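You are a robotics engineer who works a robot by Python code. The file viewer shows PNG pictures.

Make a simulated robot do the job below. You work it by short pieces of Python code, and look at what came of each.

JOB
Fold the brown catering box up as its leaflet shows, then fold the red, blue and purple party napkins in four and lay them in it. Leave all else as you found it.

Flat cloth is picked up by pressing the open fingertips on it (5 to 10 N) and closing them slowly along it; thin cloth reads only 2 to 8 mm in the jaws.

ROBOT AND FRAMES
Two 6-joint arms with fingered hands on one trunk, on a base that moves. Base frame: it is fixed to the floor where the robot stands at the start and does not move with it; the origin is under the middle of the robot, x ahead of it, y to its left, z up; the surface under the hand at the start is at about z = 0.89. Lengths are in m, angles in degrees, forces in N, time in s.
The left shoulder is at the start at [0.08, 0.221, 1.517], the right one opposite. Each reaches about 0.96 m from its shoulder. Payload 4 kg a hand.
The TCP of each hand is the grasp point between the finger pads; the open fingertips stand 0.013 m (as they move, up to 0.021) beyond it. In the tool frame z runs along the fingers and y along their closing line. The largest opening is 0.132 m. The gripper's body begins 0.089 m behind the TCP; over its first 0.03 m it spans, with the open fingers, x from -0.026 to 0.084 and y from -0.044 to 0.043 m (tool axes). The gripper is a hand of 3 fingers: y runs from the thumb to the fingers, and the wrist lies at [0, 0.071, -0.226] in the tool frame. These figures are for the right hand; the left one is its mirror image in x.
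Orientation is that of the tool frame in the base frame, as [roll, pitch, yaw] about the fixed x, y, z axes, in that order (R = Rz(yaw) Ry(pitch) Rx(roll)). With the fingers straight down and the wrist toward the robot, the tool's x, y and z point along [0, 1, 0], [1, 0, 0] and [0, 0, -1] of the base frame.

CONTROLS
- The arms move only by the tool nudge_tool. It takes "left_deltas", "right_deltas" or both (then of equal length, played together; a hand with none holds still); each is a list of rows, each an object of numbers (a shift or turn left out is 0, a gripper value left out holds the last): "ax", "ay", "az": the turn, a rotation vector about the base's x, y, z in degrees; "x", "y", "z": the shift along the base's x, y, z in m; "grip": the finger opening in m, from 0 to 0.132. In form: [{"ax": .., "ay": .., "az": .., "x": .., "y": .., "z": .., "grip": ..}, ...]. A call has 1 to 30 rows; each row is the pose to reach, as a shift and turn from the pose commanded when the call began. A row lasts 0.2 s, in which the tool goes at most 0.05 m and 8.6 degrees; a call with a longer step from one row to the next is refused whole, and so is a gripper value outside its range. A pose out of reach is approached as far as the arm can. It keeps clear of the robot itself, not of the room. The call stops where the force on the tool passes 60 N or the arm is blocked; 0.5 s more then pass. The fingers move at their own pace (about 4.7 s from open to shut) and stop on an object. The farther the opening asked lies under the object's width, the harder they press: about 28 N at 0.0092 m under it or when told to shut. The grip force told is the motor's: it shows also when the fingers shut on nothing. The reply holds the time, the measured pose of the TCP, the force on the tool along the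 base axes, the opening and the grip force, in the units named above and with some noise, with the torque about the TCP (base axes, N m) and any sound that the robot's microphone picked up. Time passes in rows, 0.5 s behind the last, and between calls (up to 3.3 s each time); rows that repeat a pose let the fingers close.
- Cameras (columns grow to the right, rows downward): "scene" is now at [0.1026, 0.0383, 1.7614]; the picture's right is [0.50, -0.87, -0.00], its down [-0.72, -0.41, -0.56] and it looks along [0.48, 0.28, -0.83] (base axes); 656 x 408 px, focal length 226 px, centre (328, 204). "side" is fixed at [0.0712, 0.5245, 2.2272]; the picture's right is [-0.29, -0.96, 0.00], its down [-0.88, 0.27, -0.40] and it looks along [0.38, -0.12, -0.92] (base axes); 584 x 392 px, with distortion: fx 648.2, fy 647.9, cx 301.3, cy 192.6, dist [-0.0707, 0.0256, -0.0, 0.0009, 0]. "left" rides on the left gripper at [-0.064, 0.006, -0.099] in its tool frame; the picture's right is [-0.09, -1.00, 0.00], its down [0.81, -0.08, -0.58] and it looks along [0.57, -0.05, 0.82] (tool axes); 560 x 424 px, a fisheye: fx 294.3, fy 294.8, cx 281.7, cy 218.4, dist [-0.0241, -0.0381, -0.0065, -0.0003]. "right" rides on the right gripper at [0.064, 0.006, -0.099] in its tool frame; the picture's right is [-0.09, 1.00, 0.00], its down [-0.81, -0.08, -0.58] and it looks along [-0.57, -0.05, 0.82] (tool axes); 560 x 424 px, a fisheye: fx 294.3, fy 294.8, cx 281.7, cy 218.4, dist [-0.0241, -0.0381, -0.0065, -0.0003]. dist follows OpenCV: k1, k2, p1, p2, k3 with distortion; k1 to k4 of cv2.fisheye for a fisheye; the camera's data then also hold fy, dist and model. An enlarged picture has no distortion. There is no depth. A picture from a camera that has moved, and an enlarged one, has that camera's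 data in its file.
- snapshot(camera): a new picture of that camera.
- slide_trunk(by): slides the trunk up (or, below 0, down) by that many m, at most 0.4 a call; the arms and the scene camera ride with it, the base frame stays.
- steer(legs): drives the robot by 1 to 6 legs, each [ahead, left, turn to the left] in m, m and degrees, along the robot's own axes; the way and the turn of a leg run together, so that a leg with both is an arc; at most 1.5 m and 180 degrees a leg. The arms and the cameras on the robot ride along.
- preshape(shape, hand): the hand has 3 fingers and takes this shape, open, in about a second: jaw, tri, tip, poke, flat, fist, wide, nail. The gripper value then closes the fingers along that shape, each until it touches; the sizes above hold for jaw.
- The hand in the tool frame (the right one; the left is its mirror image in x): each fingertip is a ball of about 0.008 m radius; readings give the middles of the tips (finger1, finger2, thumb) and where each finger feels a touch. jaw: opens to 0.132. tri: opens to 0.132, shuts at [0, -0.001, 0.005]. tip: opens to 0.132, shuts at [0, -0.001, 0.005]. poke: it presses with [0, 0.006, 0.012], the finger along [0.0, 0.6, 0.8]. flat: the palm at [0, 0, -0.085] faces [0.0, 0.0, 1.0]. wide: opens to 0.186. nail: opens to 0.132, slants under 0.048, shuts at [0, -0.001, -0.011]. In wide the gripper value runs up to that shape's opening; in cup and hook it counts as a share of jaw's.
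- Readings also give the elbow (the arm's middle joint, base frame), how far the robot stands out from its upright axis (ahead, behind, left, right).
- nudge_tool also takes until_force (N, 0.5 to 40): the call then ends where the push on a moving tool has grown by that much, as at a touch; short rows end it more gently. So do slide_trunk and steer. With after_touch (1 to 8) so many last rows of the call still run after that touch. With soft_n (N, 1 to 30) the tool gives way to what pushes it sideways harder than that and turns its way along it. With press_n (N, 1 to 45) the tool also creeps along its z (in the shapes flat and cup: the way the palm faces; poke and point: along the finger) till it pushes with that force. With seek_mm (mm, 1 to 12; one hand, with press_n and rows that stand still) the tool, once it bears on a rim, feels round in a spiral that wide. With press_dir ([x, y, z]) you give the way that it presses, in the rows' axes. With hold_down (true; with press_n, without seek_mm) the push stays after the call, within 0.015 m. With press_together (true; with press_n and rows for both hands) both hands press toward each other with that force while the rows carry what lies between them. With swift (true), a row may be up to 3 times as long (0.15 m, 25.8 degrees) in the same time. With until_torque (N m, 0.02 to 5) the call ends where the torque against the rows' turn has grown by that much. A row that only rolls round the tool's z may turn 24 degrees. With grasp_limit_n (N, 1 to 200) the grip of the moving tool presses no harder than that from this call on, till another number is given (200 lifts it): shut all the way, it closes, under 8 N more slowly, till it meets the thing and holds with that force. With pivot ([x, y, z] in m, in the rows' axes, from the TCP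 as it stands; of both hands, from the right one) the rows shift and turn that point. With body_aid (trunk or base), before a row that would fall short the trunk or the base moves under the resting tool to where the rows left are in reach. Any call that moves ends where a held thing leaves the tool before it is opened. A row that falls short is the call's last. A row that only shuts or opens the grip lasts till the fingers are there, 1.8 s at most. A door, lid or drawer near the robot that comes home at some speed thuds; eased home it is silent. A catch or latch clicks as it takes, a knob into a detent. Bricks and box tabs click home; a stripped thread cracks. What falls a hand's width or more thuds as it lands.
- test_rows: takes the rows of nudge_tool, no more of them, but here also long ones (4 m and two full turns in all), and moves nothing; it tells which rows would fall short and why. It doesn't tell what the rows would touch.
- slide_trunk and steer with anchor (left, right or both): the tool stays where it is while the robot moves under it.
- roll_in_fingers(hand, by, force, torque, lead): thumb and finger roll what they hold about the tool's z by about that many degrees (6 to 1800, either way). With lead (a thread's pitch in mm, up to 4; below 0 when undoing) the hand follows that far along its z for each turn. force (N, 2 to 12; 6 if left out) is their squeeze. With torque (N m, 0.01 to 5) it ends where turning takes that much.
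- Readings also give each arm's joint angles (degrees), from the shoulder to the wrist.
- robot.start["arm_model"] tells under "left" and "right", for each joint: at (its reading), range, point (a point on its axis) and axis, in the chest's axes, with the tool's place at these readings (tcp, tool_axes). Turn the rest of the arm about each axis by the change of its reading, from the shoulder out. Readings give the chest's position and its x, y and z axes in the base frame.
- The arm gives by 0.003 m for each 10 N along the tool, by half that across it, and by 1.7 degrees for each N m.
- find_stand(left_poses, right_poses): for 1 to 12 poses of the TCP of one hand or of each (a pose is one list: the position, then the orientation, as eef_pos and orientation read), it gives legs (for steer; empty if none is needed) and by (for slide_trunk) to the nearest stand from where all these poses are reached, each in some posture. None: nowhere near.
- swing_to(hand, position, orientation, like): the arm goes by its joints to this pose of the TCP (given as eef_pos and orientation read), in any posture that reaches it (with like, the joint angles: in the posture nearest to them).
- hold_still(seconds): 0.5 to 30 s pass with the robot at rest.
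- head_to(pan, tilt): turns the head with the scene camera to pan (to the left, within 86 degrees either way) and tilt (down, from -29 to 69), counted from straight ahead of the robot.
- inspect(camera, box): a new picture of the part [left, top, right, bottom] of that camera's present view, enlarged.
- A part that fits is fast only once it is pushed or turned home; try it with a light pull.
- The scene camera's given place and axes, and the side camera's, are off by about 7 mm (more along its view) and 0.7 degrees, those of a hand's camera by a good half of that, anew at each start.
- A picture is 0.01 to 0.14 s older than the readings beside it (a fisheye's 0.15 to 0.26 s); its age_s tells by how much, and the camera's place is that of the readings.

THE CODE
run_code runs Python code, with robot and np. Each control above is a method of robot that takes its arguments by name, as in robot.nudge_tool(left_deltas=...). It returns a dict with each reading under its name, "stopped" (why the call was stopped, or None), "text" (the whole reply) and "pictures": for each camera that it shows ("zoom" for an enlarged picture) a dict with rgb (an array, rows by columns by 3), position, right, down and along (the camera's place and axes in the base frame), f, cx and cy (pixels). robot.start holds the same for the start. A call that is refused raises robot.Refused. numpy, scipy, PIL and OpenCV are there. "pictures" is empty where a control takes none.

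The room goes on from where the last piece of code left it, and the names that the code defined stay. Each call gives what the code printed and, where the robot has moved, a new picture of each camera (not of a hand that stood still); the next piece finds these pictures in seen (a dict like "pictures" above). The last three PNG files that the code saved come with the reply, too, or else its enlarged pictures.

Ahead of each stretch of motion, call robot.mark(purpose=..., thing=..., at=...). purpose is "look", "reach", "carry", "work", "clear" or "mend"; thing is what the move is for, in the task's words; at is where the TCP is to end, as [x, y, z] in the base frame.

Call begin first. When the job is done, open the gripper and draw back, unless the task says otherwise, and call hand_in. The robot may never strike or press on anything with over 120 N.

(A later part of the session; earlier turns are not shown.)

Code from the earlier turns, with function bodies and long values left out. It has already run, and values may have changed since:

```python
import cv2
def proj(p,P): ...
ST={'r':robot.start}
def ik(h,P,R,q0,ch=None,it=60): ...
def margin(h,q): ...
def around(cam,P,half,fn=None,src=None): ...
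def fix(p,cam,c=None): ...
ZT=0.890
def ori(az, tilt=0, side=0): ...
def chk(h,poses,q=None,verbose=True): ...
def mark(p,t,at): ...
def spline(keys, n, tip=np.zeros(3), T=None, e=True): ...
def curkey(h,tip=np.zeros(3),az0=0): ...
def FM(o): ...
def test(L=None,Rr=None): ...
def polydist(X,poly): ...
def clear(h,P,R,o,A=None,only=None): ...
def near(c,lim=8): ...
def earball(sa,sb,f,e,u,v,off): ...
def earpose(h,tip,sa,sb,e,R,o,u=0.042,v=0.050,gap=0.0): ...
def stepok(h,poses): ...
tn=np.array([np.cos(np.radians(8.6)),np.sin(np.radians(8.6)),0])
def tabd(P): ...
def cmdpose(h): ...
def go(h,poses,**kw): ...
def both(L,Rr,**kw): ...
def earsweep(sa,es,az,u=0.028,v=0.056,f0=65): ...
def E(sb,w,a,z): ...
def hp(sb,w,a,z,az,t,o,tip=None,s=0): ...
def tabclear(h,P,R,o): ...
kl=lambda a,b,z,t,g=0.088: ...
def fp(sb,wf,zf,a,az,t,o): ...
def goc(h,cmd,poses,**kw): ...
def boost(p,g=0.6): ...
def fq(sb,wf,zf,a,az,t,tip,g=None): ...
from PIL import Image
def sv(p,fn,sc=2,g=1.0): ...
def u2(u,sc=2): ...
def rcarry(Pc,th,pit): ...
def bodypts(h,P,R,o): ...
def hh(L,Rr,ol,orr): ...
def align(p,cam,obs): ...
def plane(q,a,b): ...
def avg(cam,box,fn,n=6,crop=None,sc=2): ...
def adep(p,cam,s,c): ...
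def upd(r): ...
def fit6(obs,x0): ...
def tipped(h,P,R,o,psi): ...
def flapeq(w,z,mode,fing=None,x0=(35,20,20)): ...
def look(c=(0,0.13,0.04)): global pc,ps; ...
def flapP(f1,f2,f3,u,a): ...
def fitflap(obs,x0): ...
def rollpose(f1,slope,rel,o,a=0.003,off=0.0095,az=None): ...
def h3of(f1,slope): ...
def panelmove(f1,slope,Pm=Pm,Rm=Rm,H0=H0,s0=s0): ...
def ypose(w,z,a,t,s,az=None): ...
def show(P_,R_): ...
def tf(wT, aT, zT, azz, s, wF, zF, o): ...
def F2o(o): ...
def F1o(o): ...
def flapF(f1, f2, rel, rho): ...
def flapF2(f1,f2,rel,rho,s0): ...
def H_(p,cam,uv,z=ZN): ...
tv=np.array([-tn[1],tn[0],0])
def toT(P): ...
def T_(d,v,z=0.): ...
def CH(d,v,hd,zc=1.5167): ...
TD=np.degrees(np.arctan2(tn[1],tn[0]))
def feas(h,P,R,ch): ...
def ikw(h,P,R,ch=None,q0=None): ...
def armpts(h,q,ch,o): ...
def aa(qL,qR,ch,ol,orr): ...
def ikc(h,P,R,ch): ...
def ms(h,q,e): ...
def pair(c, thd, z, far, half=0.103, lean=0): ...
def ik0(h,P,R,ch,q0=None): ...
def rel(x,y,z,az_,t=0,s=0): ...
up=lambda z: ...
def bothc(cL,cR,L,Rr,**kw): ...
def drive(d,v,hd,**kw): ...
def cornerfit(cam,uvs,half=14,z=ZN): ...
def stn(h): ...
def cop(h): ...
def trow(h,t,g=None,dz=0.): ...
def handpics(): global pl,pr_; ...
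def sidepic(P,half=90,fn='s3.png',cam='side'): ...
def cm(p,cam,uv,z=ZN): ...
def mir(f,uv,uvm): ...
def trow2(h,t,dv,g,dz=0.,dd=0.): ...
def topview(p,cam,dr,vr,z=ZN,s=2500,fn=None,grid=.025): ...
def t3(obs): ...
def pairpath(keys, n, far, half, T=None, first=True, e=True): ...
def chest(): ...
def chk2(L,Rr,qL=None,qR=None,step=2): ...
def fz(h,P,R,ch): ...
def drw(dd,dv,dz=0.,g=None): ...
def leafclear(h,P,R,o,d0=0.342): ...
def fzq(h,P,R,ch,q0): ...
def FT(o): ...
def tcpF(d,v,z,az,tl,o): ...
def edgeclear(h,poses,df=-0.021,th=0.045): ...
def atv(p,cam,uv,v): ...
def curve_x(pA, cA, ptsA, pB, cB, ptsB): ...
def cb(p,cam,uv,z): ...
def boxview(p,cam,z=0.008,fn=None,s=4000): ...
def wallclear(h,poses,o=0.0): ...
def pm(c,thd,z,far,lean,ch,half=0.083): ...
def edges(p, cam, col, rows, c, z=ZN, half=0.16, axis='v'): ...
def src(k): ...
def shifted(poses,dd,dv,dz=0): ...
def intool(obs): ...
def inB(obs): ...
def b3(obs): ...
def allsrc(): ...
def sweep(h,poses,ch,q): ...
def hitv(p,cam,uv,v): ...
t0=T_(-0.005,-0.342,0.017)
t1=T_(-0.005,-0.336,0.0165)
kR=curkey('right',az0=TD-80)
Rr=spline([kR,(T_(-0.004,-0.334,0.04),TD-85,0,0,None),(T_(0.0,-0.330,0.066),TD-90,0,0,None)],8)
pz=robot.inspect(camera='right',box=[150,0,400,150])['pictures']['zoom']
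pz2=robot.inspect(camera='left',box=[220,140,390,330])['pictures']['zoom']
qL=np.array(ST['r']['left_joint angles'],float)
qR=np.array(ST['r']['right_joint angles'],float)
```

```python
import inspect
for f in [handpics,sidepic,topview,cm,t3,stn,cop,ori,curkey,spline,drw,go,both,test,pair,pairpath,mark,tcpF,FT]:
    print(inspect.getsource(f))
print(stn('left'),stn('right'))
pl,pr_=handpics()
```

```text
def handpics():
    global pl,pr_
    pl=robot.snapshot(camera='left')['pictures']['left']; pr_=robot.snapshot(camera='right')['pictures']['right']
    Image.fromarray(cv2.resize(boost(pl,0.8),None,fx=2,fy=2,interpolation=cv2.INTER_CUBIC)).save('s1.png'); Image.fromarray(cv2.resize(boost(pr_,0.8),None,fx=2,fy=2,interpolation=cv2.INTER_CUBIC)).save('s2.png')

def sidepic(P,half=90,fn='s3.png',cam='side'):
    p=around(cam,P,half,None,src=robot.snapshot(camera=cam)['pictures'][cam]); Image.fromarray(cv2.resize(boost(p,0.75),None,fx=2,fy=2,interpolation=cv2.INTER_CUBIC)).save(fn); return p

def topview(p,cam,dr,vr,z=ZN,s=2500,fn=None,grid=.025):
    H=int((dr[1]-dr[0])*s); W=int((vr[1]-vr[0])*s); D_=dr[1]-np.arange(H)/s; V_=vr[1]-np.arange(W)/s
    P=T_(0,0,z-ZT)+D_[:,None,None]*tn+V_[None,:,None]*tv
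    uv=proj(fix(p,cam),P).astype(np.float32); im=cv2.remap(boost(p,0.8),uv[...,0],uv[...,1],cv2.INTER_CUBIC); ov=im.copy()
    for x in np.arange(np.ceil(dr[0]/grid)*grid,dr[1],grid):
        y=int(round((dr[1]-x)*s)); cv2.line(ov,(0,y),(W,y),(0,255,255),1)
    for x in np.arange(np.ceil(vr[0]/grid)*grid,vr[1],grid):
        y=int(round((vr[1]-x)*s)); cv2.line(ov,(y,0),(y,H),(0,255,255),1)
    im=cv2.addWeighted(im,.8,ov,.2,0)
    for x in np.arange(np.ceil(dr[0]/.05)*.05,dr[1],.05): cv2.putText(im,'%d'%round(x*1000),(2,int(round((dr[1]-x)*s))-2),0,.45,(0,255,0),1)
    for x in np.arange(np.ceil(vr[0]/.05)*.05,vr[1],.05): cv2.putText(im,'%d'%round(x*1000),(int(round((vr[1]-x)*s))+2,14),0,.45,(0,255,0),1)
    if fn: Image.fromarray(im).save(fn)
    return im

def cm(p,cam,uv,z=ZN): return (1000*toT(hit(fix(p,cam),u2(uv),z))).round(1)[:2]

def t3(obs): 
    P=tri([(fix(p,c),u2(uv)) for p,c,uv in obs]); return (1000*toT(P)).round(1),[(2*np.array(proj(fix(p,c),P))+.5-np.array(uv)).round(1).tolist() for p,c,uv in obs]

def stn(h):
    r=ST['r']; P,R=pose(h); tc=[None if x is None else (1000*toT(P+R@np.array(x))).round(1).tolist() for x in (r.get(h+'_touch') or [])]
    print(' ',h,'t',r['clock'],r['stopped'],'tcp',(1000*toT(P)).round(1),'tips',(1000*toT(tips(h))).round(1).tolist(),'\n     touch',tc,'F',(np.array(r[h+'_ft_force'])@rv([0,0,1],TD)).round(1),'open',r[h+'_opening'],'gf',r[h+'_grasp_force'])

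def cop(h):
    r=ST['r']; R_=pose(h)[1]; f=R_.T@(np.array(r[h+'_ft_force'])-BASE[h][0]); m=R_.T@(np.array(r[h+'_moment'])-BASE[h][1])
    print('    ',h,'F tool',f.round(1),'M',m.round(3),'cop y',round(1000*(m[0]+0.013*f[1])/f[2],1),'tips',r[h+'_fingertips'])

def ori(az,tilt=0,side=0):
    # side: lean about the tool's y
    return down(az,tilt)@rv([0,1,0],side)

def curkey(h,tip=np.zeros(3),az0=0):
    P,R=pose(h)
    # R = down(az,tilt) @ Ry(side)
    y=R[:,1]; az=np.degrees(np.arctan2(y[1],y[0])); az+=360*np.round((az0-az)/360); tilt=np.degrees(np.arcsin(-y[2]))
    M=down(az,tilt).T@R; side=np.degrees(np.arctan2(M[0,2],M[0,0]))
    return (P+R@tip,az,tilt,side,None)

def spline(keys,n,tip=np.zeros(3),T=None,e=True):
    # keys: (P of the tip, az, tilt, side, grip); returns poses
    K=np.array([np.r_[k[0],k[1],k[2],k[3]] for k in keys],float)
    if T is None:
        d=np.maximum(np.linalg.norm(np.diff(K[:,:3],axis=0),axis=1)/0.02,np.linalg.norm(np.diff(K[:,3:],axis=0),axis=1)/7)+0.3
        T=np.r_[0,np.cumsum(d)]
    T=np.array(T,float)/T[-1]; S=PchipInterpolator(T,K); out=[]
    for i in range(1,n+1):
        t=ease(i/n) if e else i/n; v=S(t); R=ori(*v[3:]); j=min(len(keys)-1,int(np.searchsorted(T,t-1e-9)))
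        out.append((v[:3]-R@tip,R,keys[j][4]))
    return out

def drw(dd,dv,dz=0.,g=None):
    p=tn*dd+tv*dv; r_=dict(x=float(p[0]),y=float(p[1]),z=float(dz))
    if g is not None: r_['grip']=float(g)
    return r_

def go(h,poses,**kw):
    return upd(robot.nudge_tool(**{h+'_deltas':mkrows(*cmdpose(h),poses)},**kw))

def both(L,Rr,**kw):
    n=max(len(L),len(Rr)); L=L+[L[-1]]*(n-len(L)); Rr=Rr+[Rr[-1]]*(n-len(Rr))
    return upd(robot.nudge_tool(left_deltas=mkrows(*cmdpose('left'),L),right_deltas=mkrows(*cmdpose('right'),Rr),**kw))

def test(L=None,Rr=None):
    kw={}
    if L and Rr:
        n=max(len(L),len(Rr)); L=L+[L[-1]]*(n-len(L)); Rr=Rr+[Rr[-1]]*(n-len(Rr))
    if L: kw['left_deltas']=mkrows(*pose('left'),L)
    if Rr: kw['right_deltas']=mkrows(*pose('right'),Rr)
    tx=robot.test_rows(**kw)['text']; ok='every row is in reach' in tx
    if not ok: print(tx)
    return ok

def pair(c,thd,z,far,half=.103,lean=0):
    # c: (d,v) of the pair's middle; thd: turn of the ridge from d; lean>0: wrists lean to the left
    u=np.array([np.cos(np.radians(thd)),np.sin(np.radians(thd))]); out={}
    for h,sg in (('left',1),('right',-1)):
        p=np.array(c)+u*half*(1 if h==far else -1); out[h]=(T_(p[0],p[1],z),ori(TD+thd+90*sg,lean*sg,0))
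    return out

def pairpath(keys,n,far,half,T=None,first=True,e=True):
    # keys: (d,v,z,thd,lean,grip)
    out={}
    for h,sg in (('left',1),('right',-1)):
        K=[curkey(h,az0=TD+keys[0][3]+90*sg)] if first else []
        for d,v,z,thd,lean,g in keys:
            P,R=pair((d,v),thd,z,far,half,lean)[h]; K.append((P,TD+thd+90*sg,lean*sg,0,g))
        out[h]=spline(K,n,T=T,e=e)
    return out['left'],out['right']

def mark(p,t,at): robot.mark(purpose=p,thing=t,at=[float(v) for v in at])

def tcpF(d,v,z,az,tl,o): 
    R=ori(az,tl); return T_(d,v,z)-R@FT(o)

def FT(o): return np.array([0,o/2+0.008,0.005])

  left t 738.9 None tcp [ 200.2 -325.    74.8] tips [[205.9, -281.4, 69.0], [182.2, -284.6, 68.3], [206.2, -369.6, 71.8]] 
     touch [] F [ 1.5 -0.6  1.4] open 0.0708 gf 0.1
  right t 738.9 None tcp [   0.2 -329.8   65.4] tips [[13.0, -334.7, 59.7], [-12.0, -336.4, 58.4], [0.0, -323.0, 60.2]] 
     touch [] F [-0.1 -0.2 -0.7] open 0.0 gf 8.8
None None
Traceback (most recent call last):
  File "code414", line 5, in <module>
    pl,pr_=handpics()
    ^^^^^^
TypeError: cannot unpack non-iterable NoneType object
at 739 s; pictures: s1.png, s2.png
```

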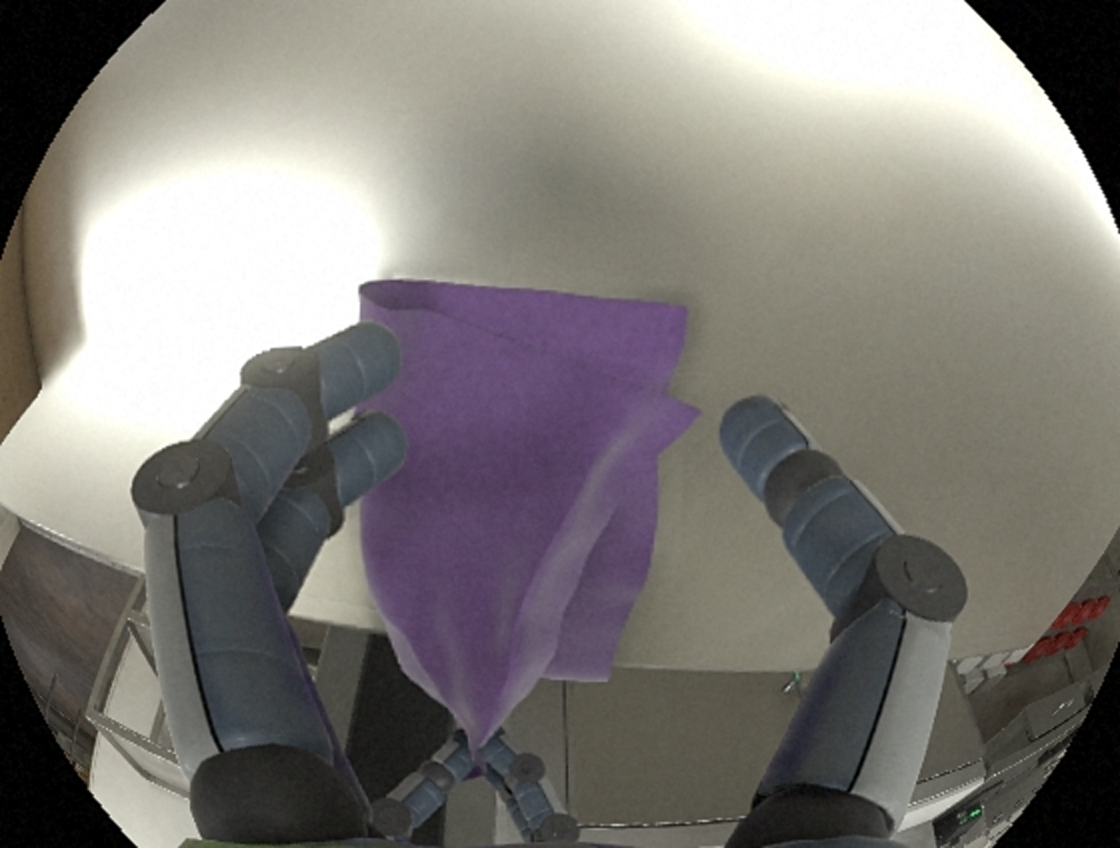

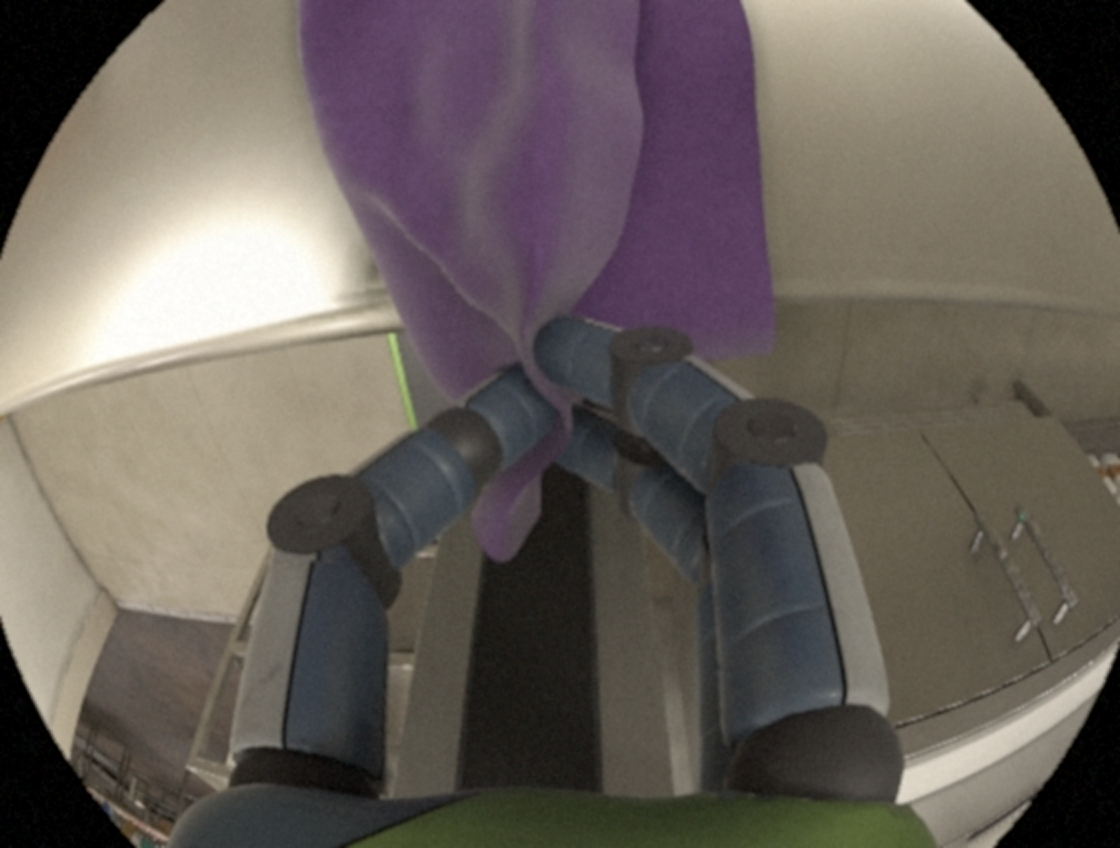

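```python
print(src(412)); print('-----'); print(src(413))
ps=sidepic(T_(0.1,-0.33,0.02),70,'s1.png','side')
pc=sidepic(T_(0.1,-0.33,0.02),45,'s2.png','scene')
pz=robot.inspect(camera='left',box=[160,120,400,360])['pictures']['zoom']
Image.fromarray(cv2.resize(boost(pz,0.7),None,fx=2,fy=2,interpolation=cv2.INTER_CUBIC)).save('s3.png')
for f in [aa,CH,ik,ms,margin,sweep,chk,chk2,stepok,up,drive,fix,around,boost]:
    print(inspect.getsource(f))
```

```text
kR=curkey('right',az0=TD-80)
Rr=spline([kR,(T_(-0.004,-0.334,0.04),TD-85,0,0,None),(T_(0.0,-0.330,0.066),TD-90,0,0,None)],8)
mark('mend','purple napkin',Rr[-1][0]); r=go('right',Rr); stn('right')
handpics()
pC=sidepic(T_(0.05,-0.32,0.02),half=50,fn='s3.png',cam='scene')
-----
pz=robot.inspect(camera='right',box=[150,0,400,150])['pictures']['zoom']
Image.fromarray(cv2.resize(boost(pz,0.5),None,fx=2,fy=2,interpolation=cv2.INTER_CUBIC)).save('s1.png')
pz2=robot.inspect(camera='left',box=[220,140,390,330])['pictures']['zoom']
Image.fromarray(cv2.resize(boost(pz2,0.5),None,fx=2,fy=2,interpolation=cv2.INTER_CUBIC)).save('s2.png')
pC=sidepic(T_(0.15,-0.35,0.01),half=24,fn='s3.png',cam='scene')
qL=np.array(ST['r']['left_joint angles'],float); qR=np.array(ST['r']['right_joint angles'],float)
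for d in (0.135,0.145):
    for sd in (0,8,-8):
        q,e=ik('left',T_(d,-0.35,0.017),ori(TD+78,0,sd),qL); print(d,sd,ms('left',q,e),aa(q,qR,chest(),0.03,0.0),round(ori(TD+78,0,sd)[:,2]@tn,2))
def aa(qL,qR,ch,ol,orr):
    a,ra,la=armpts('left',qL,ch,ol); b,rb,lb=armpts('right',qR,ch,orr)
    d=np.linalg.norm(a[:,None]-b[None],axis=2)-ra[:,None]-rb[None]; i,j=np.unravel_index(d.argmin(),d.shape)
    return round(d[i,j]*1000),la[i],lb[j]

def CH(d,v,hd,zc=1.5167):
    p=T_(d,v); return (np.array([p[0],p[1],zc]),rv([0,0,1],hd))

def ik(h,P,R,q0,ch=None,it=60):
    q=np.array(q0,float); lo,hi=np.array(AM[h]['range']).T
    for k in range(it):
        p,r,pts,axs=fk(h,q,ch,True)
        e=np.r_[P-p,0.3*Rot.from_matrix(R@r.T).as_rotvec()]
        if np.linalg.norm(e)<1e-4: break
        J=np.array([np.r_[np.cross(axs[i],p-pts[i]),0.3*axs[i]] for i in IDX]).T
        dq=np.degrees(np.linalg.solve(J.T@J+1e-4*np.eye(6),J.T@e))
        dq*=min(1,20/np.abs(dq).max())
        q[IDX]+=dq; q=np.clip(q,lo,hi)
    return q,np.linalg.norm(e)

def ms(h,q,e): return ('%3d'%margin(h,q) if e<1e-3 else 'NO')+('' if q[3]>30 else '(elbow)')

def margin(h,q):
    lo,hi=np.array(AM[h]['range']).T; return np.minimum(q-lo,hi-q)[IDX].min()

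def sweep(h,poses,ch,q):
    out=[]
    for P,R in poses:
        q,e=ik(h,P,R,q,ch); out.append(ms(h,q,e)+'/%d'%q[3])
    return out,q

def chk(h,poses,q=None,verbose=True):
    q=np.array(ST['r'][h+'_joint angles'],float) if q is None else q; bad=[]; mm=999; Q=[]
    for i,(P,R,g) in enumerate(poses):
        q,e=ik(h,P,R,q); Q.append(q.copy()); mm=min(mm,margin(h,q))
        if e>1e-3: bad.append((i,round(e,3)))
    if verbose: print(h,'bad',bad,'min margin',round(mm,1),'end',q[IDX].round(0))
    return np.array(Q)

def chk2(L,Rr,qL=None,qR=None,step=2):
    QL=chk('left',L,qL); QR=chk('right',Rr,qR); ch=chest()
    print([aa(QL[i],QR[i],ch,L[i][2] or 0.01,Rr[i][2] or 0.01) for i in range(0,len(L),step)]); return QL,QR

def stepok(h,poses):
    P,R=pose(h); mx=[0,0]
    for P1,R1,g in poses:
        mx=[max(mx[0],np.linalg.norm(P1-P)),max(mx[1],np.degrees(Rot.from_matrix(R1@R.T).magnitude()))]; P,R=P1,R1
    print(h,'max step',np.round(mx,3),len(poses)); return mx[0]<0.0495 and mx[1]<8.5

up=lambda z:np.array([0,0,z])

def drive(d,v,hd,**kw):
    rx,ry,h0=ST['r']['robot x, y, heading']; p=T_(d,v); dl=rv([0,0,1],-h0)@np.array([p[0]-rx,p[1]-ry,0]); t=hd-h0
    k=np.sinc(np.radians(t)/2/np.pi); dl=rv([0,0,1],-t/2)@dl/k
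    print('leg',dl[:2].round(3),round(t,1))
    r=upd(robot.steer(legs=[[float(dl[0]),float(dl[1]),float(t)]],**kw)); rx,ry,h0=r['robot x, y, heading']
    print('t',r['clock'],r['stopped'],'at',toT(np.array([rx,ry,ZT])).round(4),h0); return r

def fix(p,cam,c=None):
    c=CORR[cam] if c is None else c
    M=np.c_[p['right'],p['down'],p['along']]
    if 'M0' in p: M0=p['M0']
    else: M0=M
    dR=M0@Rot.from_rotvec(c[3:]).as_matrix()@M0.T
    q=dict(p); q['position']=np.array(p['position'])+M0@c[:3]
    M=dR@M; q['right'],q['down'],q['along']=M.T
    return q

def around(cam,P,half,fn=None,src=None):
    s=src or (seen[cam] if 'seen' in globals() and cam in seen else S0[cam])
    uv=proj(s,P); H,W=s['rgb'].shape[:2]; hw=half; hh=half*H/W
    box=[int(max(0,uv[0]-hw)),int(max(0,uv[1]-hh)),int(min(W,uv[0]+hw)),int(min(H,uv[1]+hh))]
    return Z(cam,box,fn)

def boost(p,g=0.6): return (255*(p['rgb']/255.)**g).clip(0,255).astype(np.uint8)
at 739 s; pictures: s1.png, s2.png, s3.png
```

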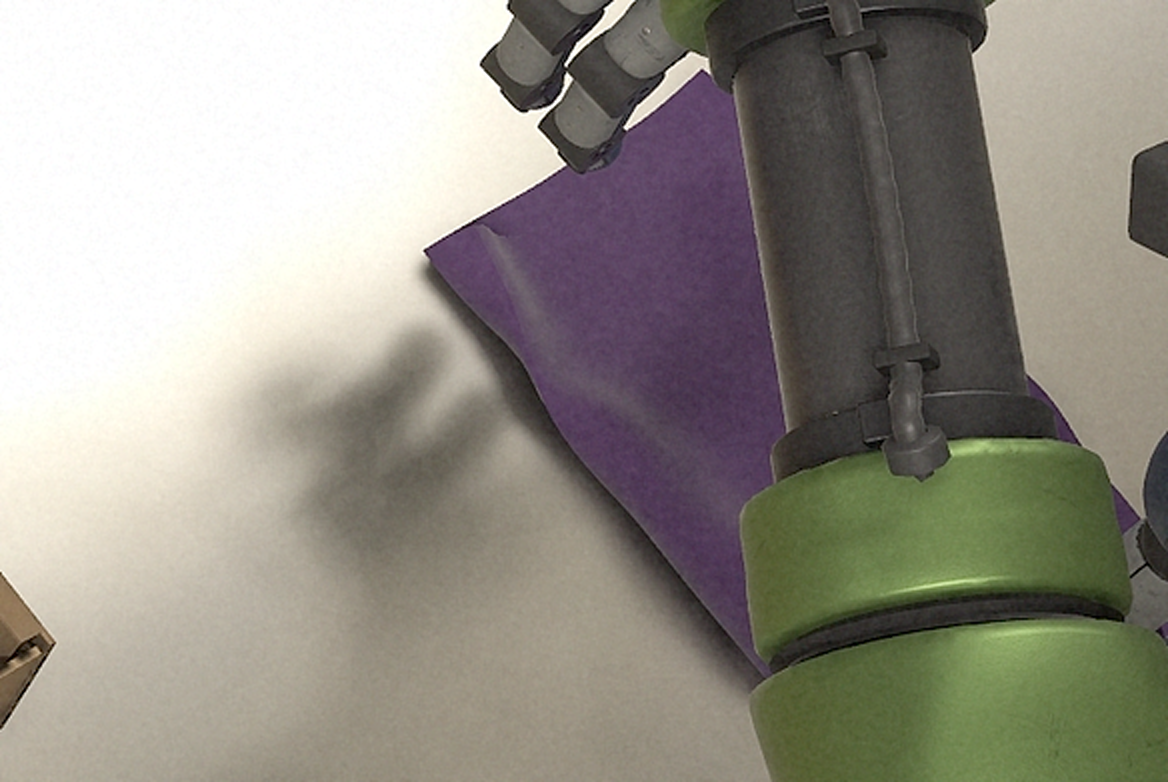

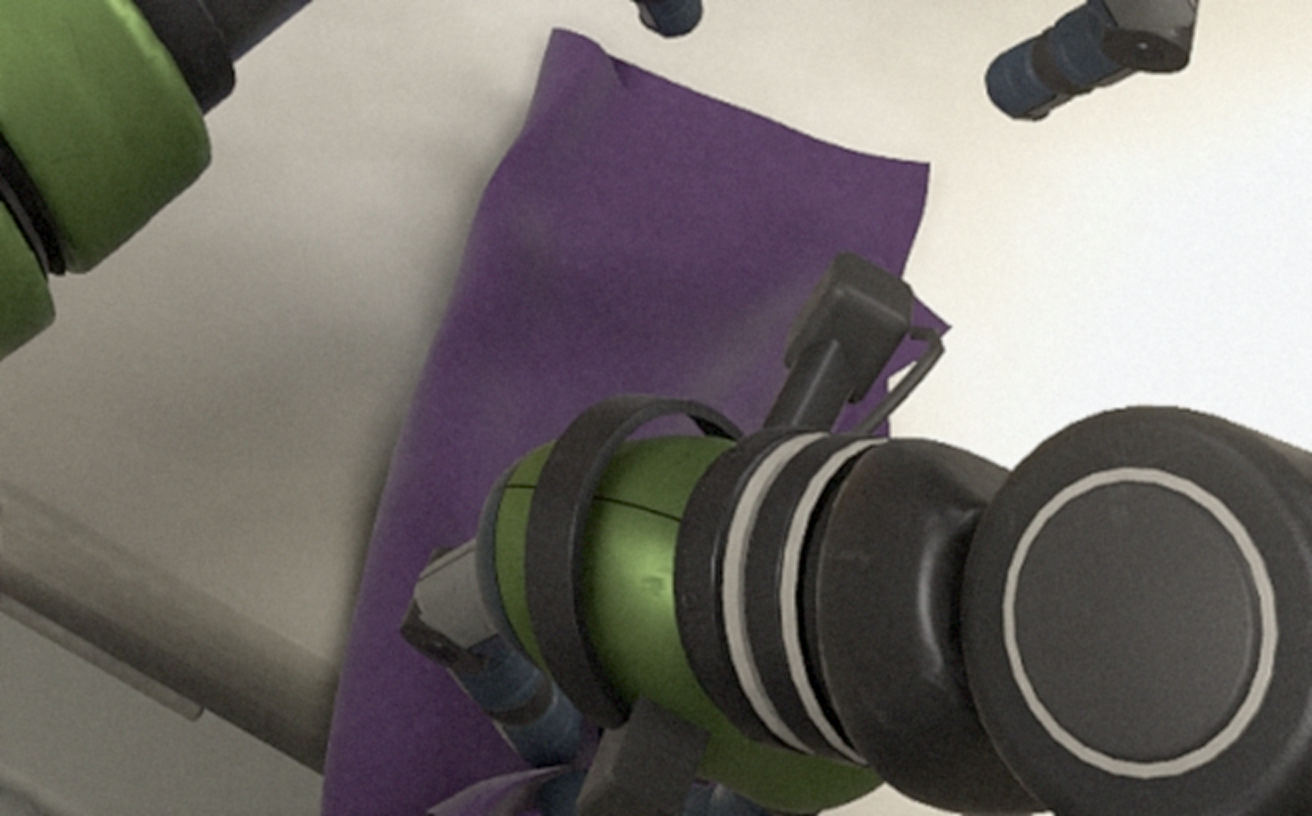

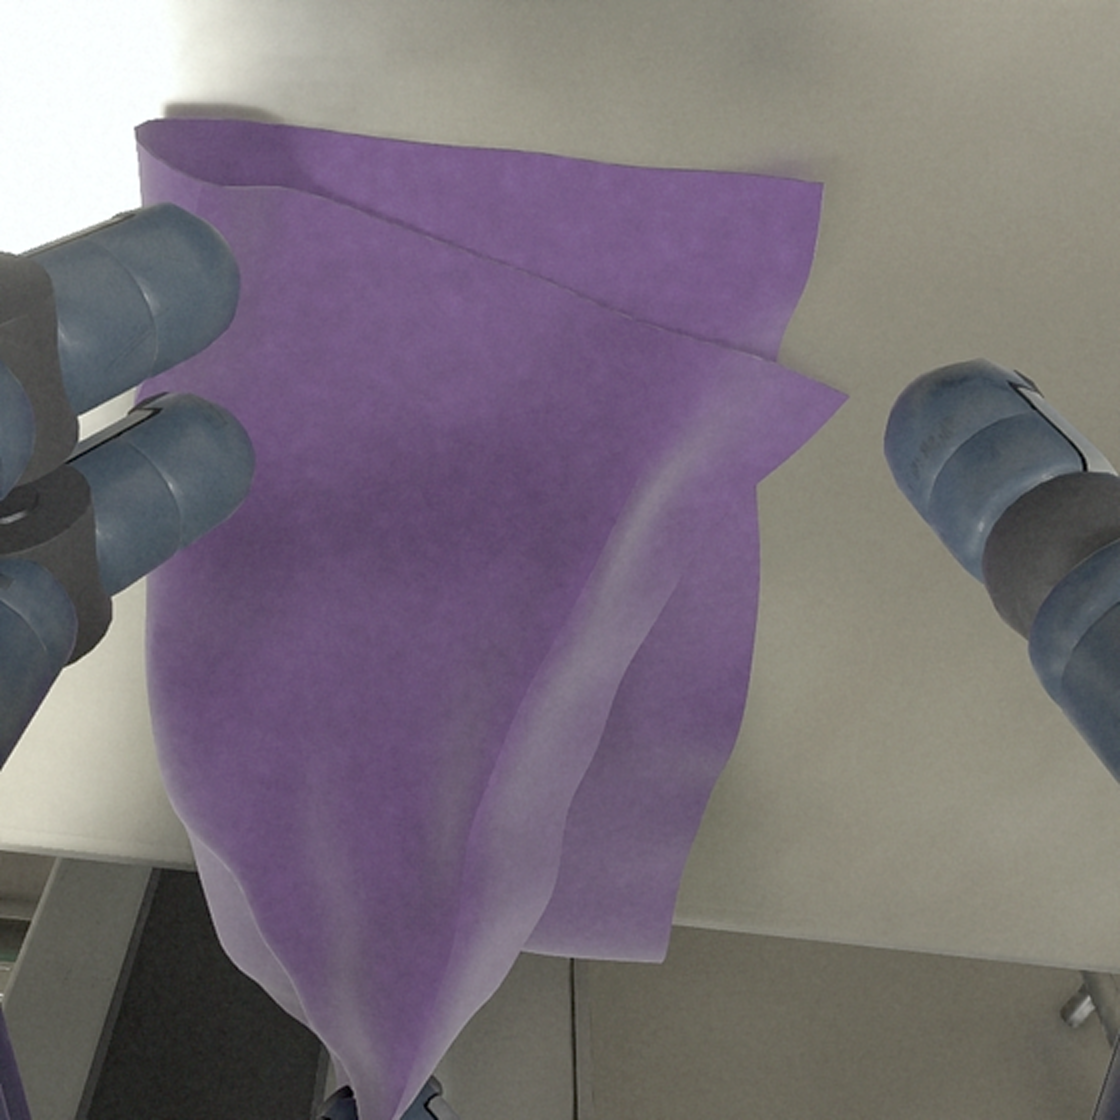

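```python
print('top corner',t3([(pz,'left',(848,397)),(pc,'scene',(951,326))]))
print('bot corner',t3([(pz,'left',(822,184)),(pc,'scene',(930,163))]))
for uv in [(735,375),(700,440),(655,490),(620,555),(580,625),(690,560),(757,484),(780,360)]:
    print(uv,[cm(pz,'left',uv,ZT+z).tolist() for z in (0.003,0.01,0.02)])
pzA=pz
kL=curkey('left',az0=TD+90)
L=spline([kL,(T_(0.150,-0.349,0.048),TD+78,0,8,0.032)],7)
QL=chk('left',L); qR=np.array(ST['r']['right_joint angles'],float)
print([aa(q,qR,chest(),0.05,0.0) for q in QL]); stepok('left',L)
topview(pz,'left',(0.05,0.23),(-0.42,-0.25),ZT+0.008,5000,'s1.png',grid=.01);
```

```text
top corner (array([ 168.9, -385.8,    2.1]), [[-1.0, -0.3], [1.1, -0.6]])
bot corner (array([ 207.8, -365.5,    7.1]), [[0.5, -0.2], [0.1, -0.7]])
(735, 375) [[169.5, -364.4], [173.4, -362.1], [179.1, -358.8]]
(700, 440) [[154.8, -362.4], [159.3, -360.2], [165.8, -357.0]]
(655, 490) [[141.9, -357.5], [147.0, -355.5], [154.3, -352.6]]
(620, 555) [[125.0, -355.2], [130.8, -353.2], [139.0, -350.5]]
(580, 625) [[105.0, -351.9], [111.6, -350.1], [121.0, -347.5]]
(690, 560) [[126.7, -369.0], [132.4, -366.5], [140.5, -362.9]]
(757, 484) [[147.4, -375.9], [152.2, -373.1], [159.2, -369.2]]
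(780, 360) [[174.1, -371.1], [177.9, -368.5], [183.3, -364.8]]
left bad [] min margin 27.5 end [-27.  24.  67.  41. -87. 107.]
[(80, 'ball', 'cam'), (75, 'ball', 'cam'), (69, 'ball', 'cam'), (62, 'ball', 'cam'), (56, 'ball', 'cam'), (51, 'ball', 'cam'), (48, 'ball', 'cam')]
left max step [0.011 4.002] 7
at 739 s; pictures: s1.png
```

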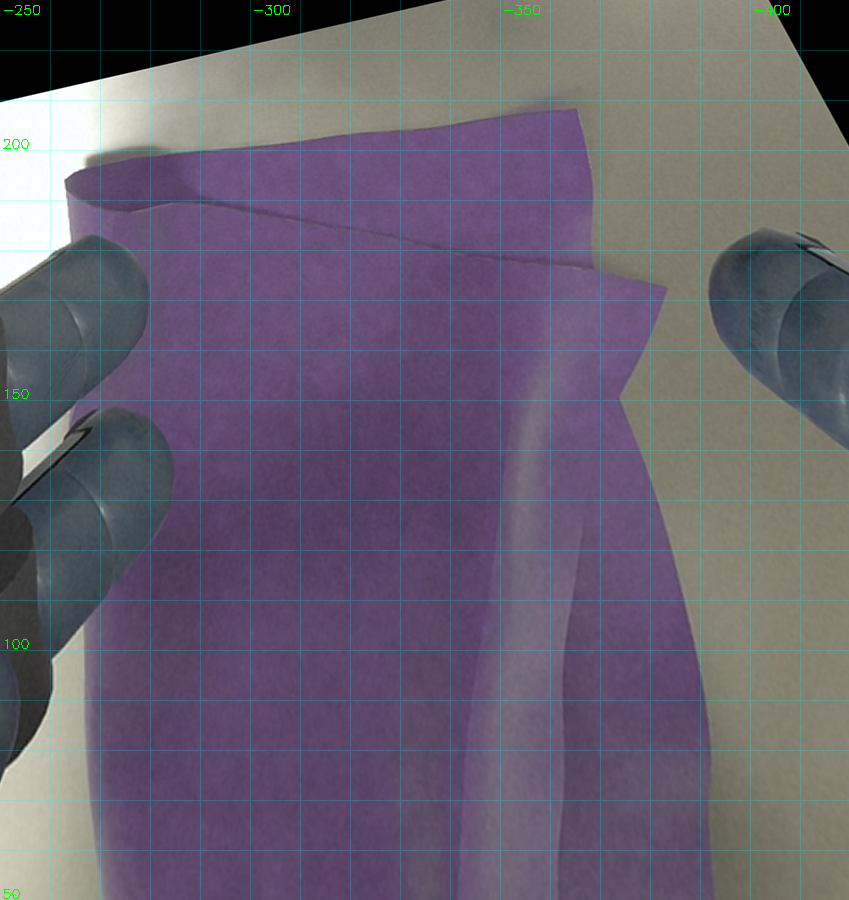

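```python
mark('mend','purple napkin',L[-1][0]); r=go('left',L); stn('left')
handpics()
pzB=robot.inspect(camera='left',box=[150,110,410,370])['pictures']['zoom']
Image.fromarray(cv2.resize(boost(pzB,0.6),None,fx=2,fy=2,interpolation=cv2.INTER_CUBIC)).save('s3.png')
```

```text
left t 740.7 None tcp [ 150.  -348.9   47.9] tips [[165.9, -327.7, 40.8], [142.7, -323.0, 44.4], [144.4, -372.3, 44.0]] 
     touch [] F [ 2.2 -0.6  0.4] open 0.0307 gf 0.1
at 741 s; pictures: scene, left, side, s1.png, s2.png, s3.png
```

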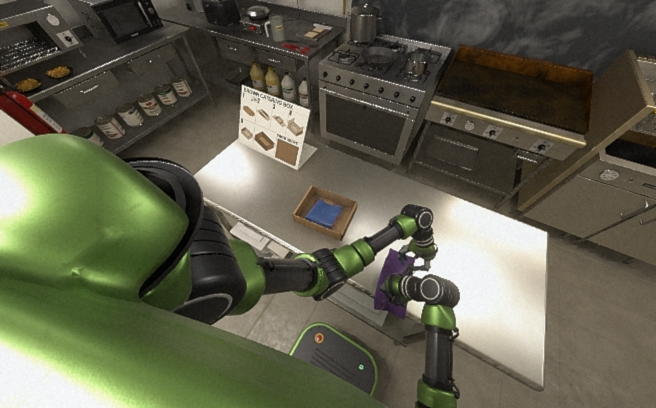

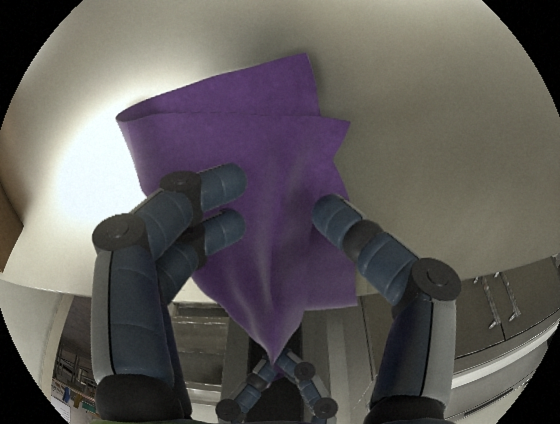

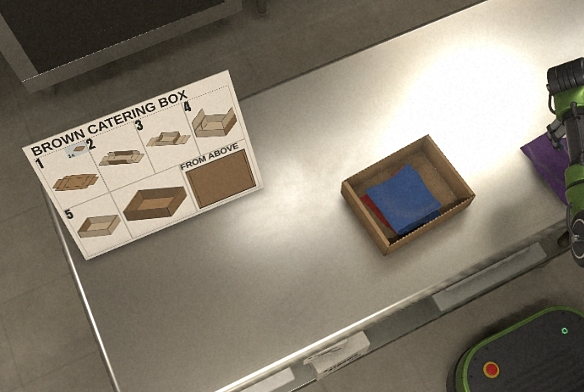

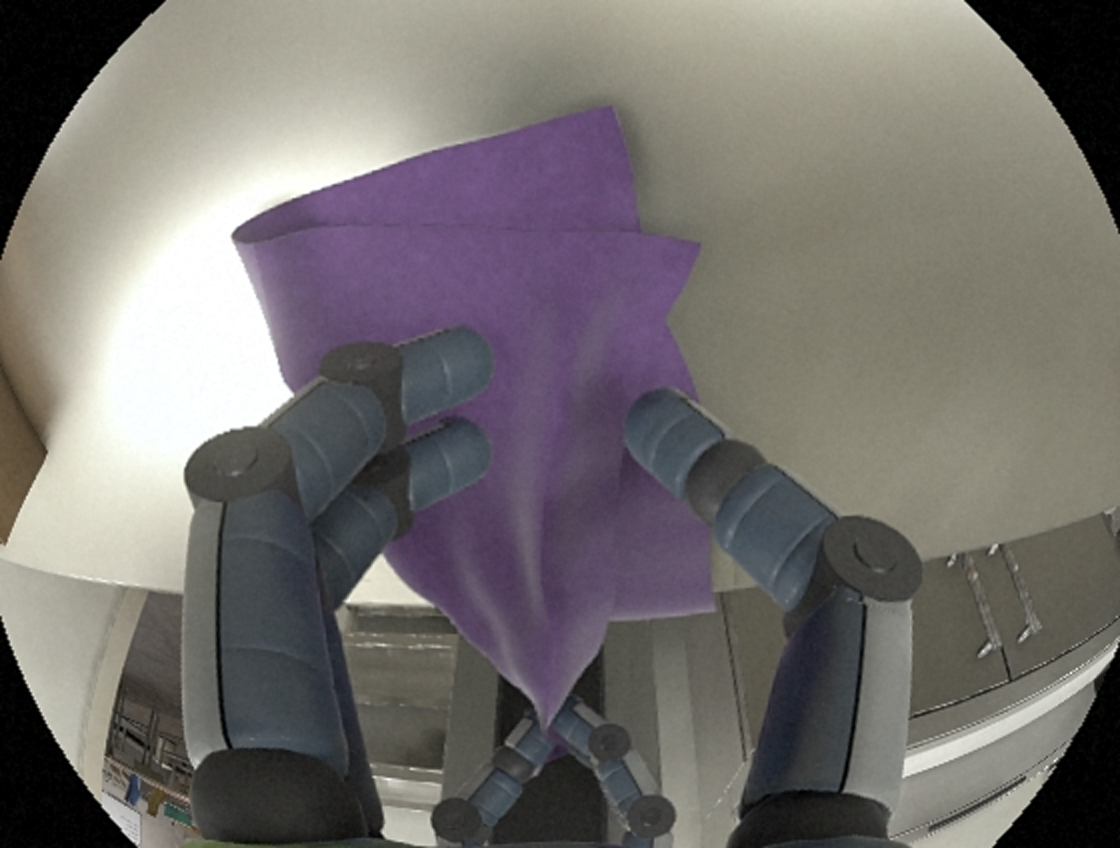

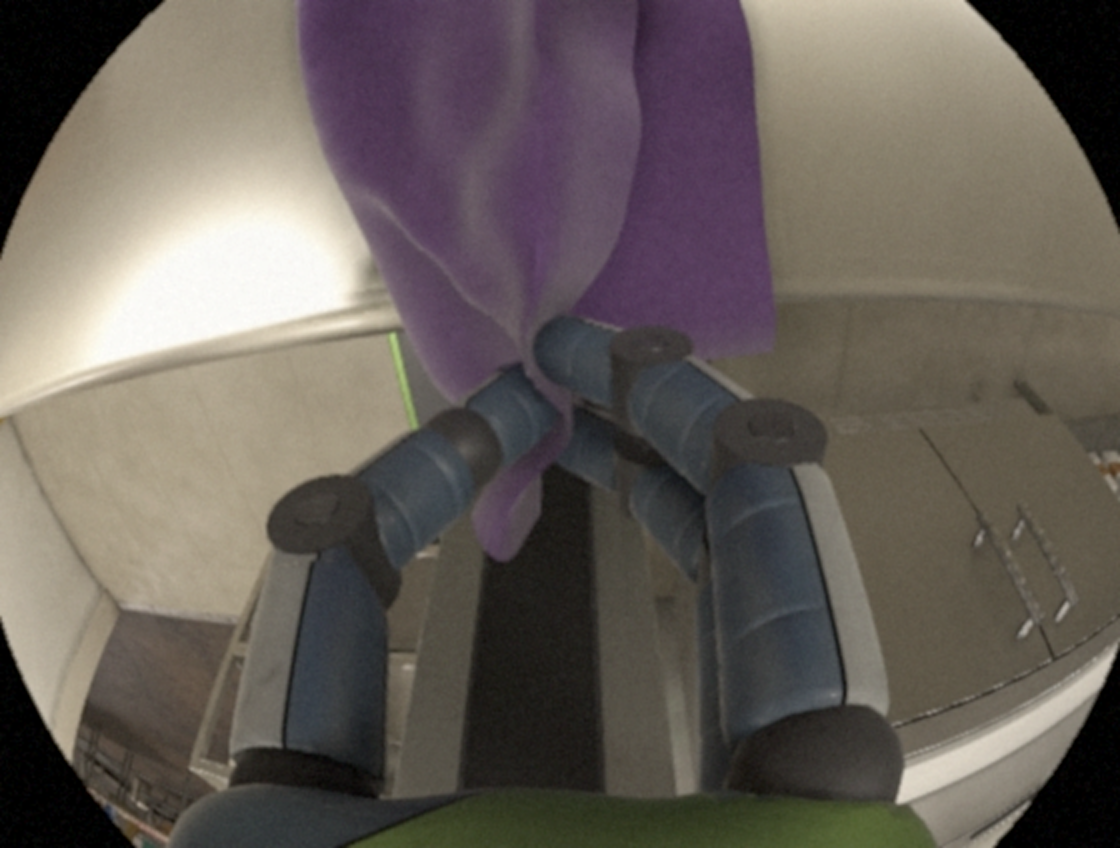

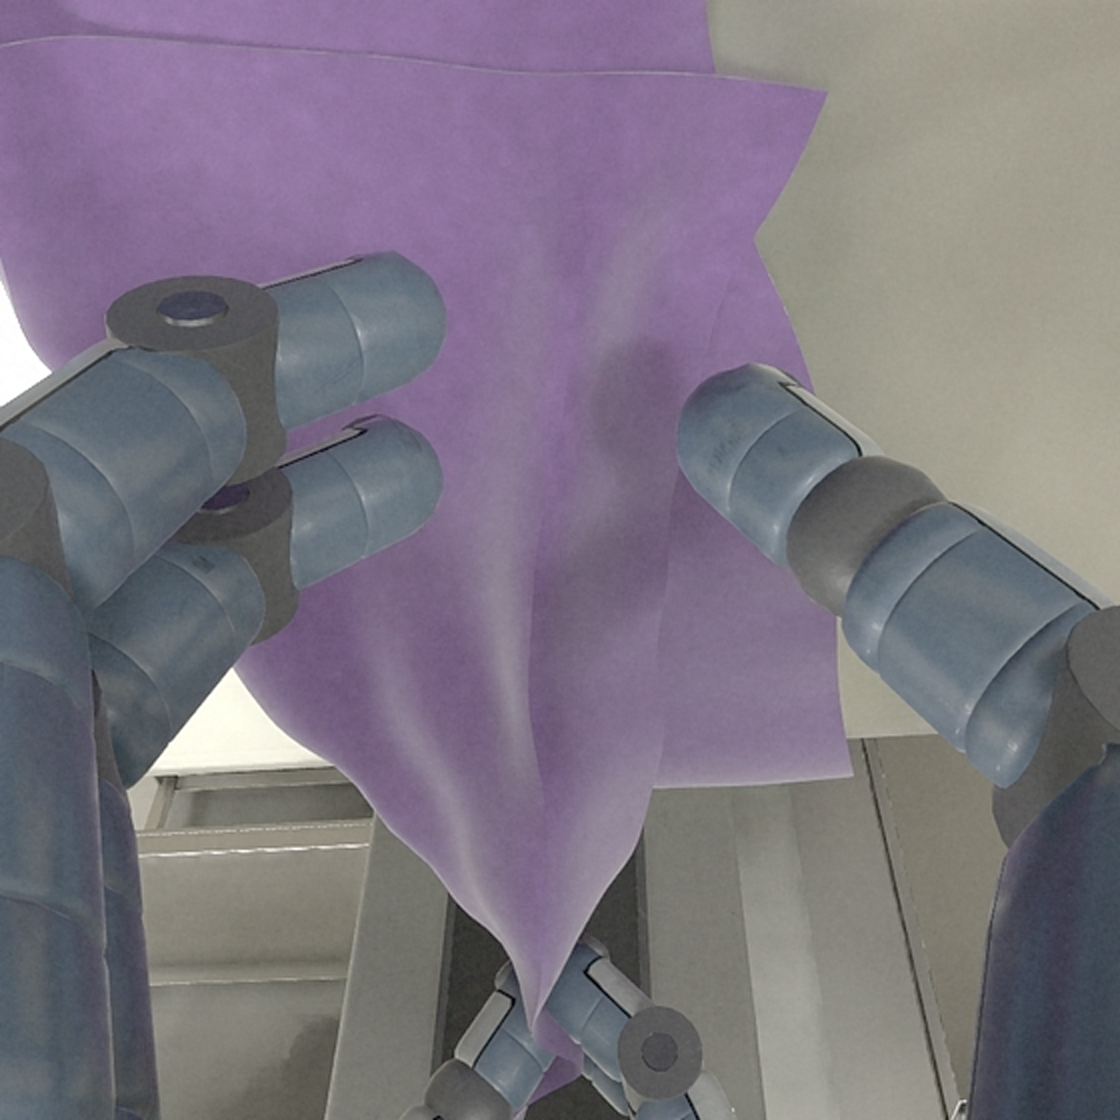

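```python
from scipy import ndimage as ndi
def hp(p,s1=1.2,s2=7):
    g=p['rgb'].astype(np.float32).mean(2); g=np.log(g+5); return ndi.gaussian_filter(g,s1)-ndi.gaussian_filter(g,s2)
def sweepz(pa,pb,ca,cb_,dr,vr,zs,s=4000,win=14):
    H=int((dr[1]-dr[0])*s); W=int((vr[1]-vr[0])*s); D_=dr[1]-np.arange(H)/s; V_=vr[1]-np.arange(W)/s
    ha,hb=hp(pa),hp(pb); C=[]
    for z in zs:
        P=T_(0,0,z)+D_[:,None,None]*tn+V_[None,:,None]*tv
        ua=proj(fix(pa,ca),P).astype(np.float32); ub=proj(fix(pb,cb_),P).astype(np.float32)
        a=cv2.remap(ha,ua[...,0],ua[...,1],cv2.INTER_LINEAR); b=cv2.remap(hb,ub[...,0],ub[...,1],cv2.INTER_LINEAR)
        a=np.clip(a,-.02,.02); b=np.clip(b,-.02,.02)
        G=lambda x:ndi.gaussian_filter(x,win)
        C.append((G(a*b)-G(a)*G(b))/np.sqrt((G(a*a)-G(a)**2)*(G(b*b)-G(b)**2)+1e-14))
    C=np.array(C); return D_,V_,np.array(zs)[C.argmax(0)],C.max(0)
D_,V_,Zs,Cs=sweepz(pzA,pzB,'left','left',(0.09,0.21),(-0.39,-0.29),np.arange(-0.004,0.04,0.0008))
vs=np.arange(-0.31,-0.385,-0.005)
print('     ',' '.join('%6d'%round(v*1000) for v in vs))
for d in np.arange(0.2,0.09,-0.01):
    i=np.abs(D_-d).argmin(); print('%4d '%round(d*1000),' '.join('%3d/%02d'%(round(1000*Zs[i,np.abs(V_-v).argmin()]),max(0,100*Cs[i,np.abs(V_-v).argmin()])) for v in vs))
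print(t3([(pzA,'left',(848,397)),(pzB,'left',(827,93))]))
```

```text
-310   -315   -320   -325   -330   -335   -340   -345   -350   -355   -360   -365   -370   -375   -380   -385
 200   18/07  18/05  18/05  17/01   6/00  22/00  22/03  39/11  25/04  34/09  38/07  20/00  21/00  21/00  26/01  22/01
 190   -1/38  -2/29  -2/29  -1/26   5/19   1/17   0/16  22/13  37/18  32/25  33/11   2/03  37/16  20/25  21/13  18/10
 180   -1/78  -1/75  -2/69  -2/66  -2/60   0/51   0/44  -1/42  -2/51  -2/46   1/31   1/32   1/31  14/36   0/35   3/24
 170    0/75   0/72  -1/58   0/52   0/49   0/59   1/55  39/36   5/36   6/44   6/53   2/54   0/54   0/53   0/61   1/67
 160    0/72   1/75   1/68   0/57   0/60   1/45   2/50   2/38  16/27  15/32   6/25   2/22  -1/31  -2/40  -1/41  -1/60
 150   -1/33   2/31   2/41   0/47   0/51   2/44   5/60   6/64   9/46   9/54  10/34   2/38   2/45   0/60   0/61   0/51
 140   39/28  39/24  -4/24   8/21   6/37   6/42   7/35   2/31  10/54   9/71   7/66   6/46   0/55  -2/56  -2/54  -2/52
 130   23/14  38/10  16/14  27/33  11/52  13/48  16/37  -1/19  36/32  36/55  35/29   6/26   2/38  37/37   4/34   5/54
 120   19/26  15/23  35/21  37/13  14/33  18/48  25/44  26/60  33/47  34/42  12/60  13/61  14/38  18/24  -4/30   9/50
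 110   17/21   9/48   9/66   9/47  16/24  24/36  23/51  23/61  31/39  34/32  34/54  33/26  16/08  13/16   2/16   2/41
 100   25/13  14/19   6/23  19/38  24/35  22/56  21/39  10/32  19/12  14/40  12/68  12/55  10/38  28/24  27/44  26/61
  90   14/44  39/23  39/33  24/61  24/51  19/53  22/39  25/42  25/29  14/39  12/55   8/49   6/56  24/47  24/77  23/81
(array([ 167.2, -386.8,    0.1]), [[-1.6, 2.5], [1.3, -4.1]])
at 741 s; pictures: none, as the robot has not moved
```

```python
kL=curkey('left',az0=TD+80)
L=spline([kL,(T_(0.136,-0.349,0.030),TD+78,0,8,None),(T_(0.133,-0.3485,0.0165),TD+78,0,8,None)],5)
QL=chk('left',L); print([aa(q,qR,chest(),0.03,0.0) for q in QL])
mark('mend','purple napkin',L[-1][0]); r=go('left',L); stn('left'); stn('right')
handpics()
pzC=robot.inspect(camera='left',box=[170,100,390,320])['pictures']['zoom']
Image.fromarray(cv2.resize(boost(pzC,0.6),None,fx=2,fy=2,interpolation=cv2.INTER_CUBIC)).save('s3.png')
```

```text
left bad [] min margin 28.0 end [-27.  21.  65.  41. -84. 105.]
[(43, 'ball', 'cam'), (37, 'ball', 'cam'), (32, 'ball', 'cam'), (30, 'ball', 'cam'), (30, 'ball', 'cam')]
  left t 742.2 None tcp [ 132.6 -348.6   16.9] tips [[148.6, -327.5, 9.8], [125.4, -322.7, 13.4], [127.1, -372.9, 12.9]] 
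     touch [] F [1.6 0.3 1.5] open 0.0313 gf 0.1
  right t 742.2 None tcp [  -0.3 -329.9   65. ] tips [[12.6, -334.7, 59.3], [-12.4, -336.5, 58.0], [-0.4, -323.1, 59.8]] 
     touch [] F [ 0.1 -0.2 -0.7] open 0.0 gf 8.8
at 742 s; pictures: scene, left, side, s1.png, s2.png, s3.png
```

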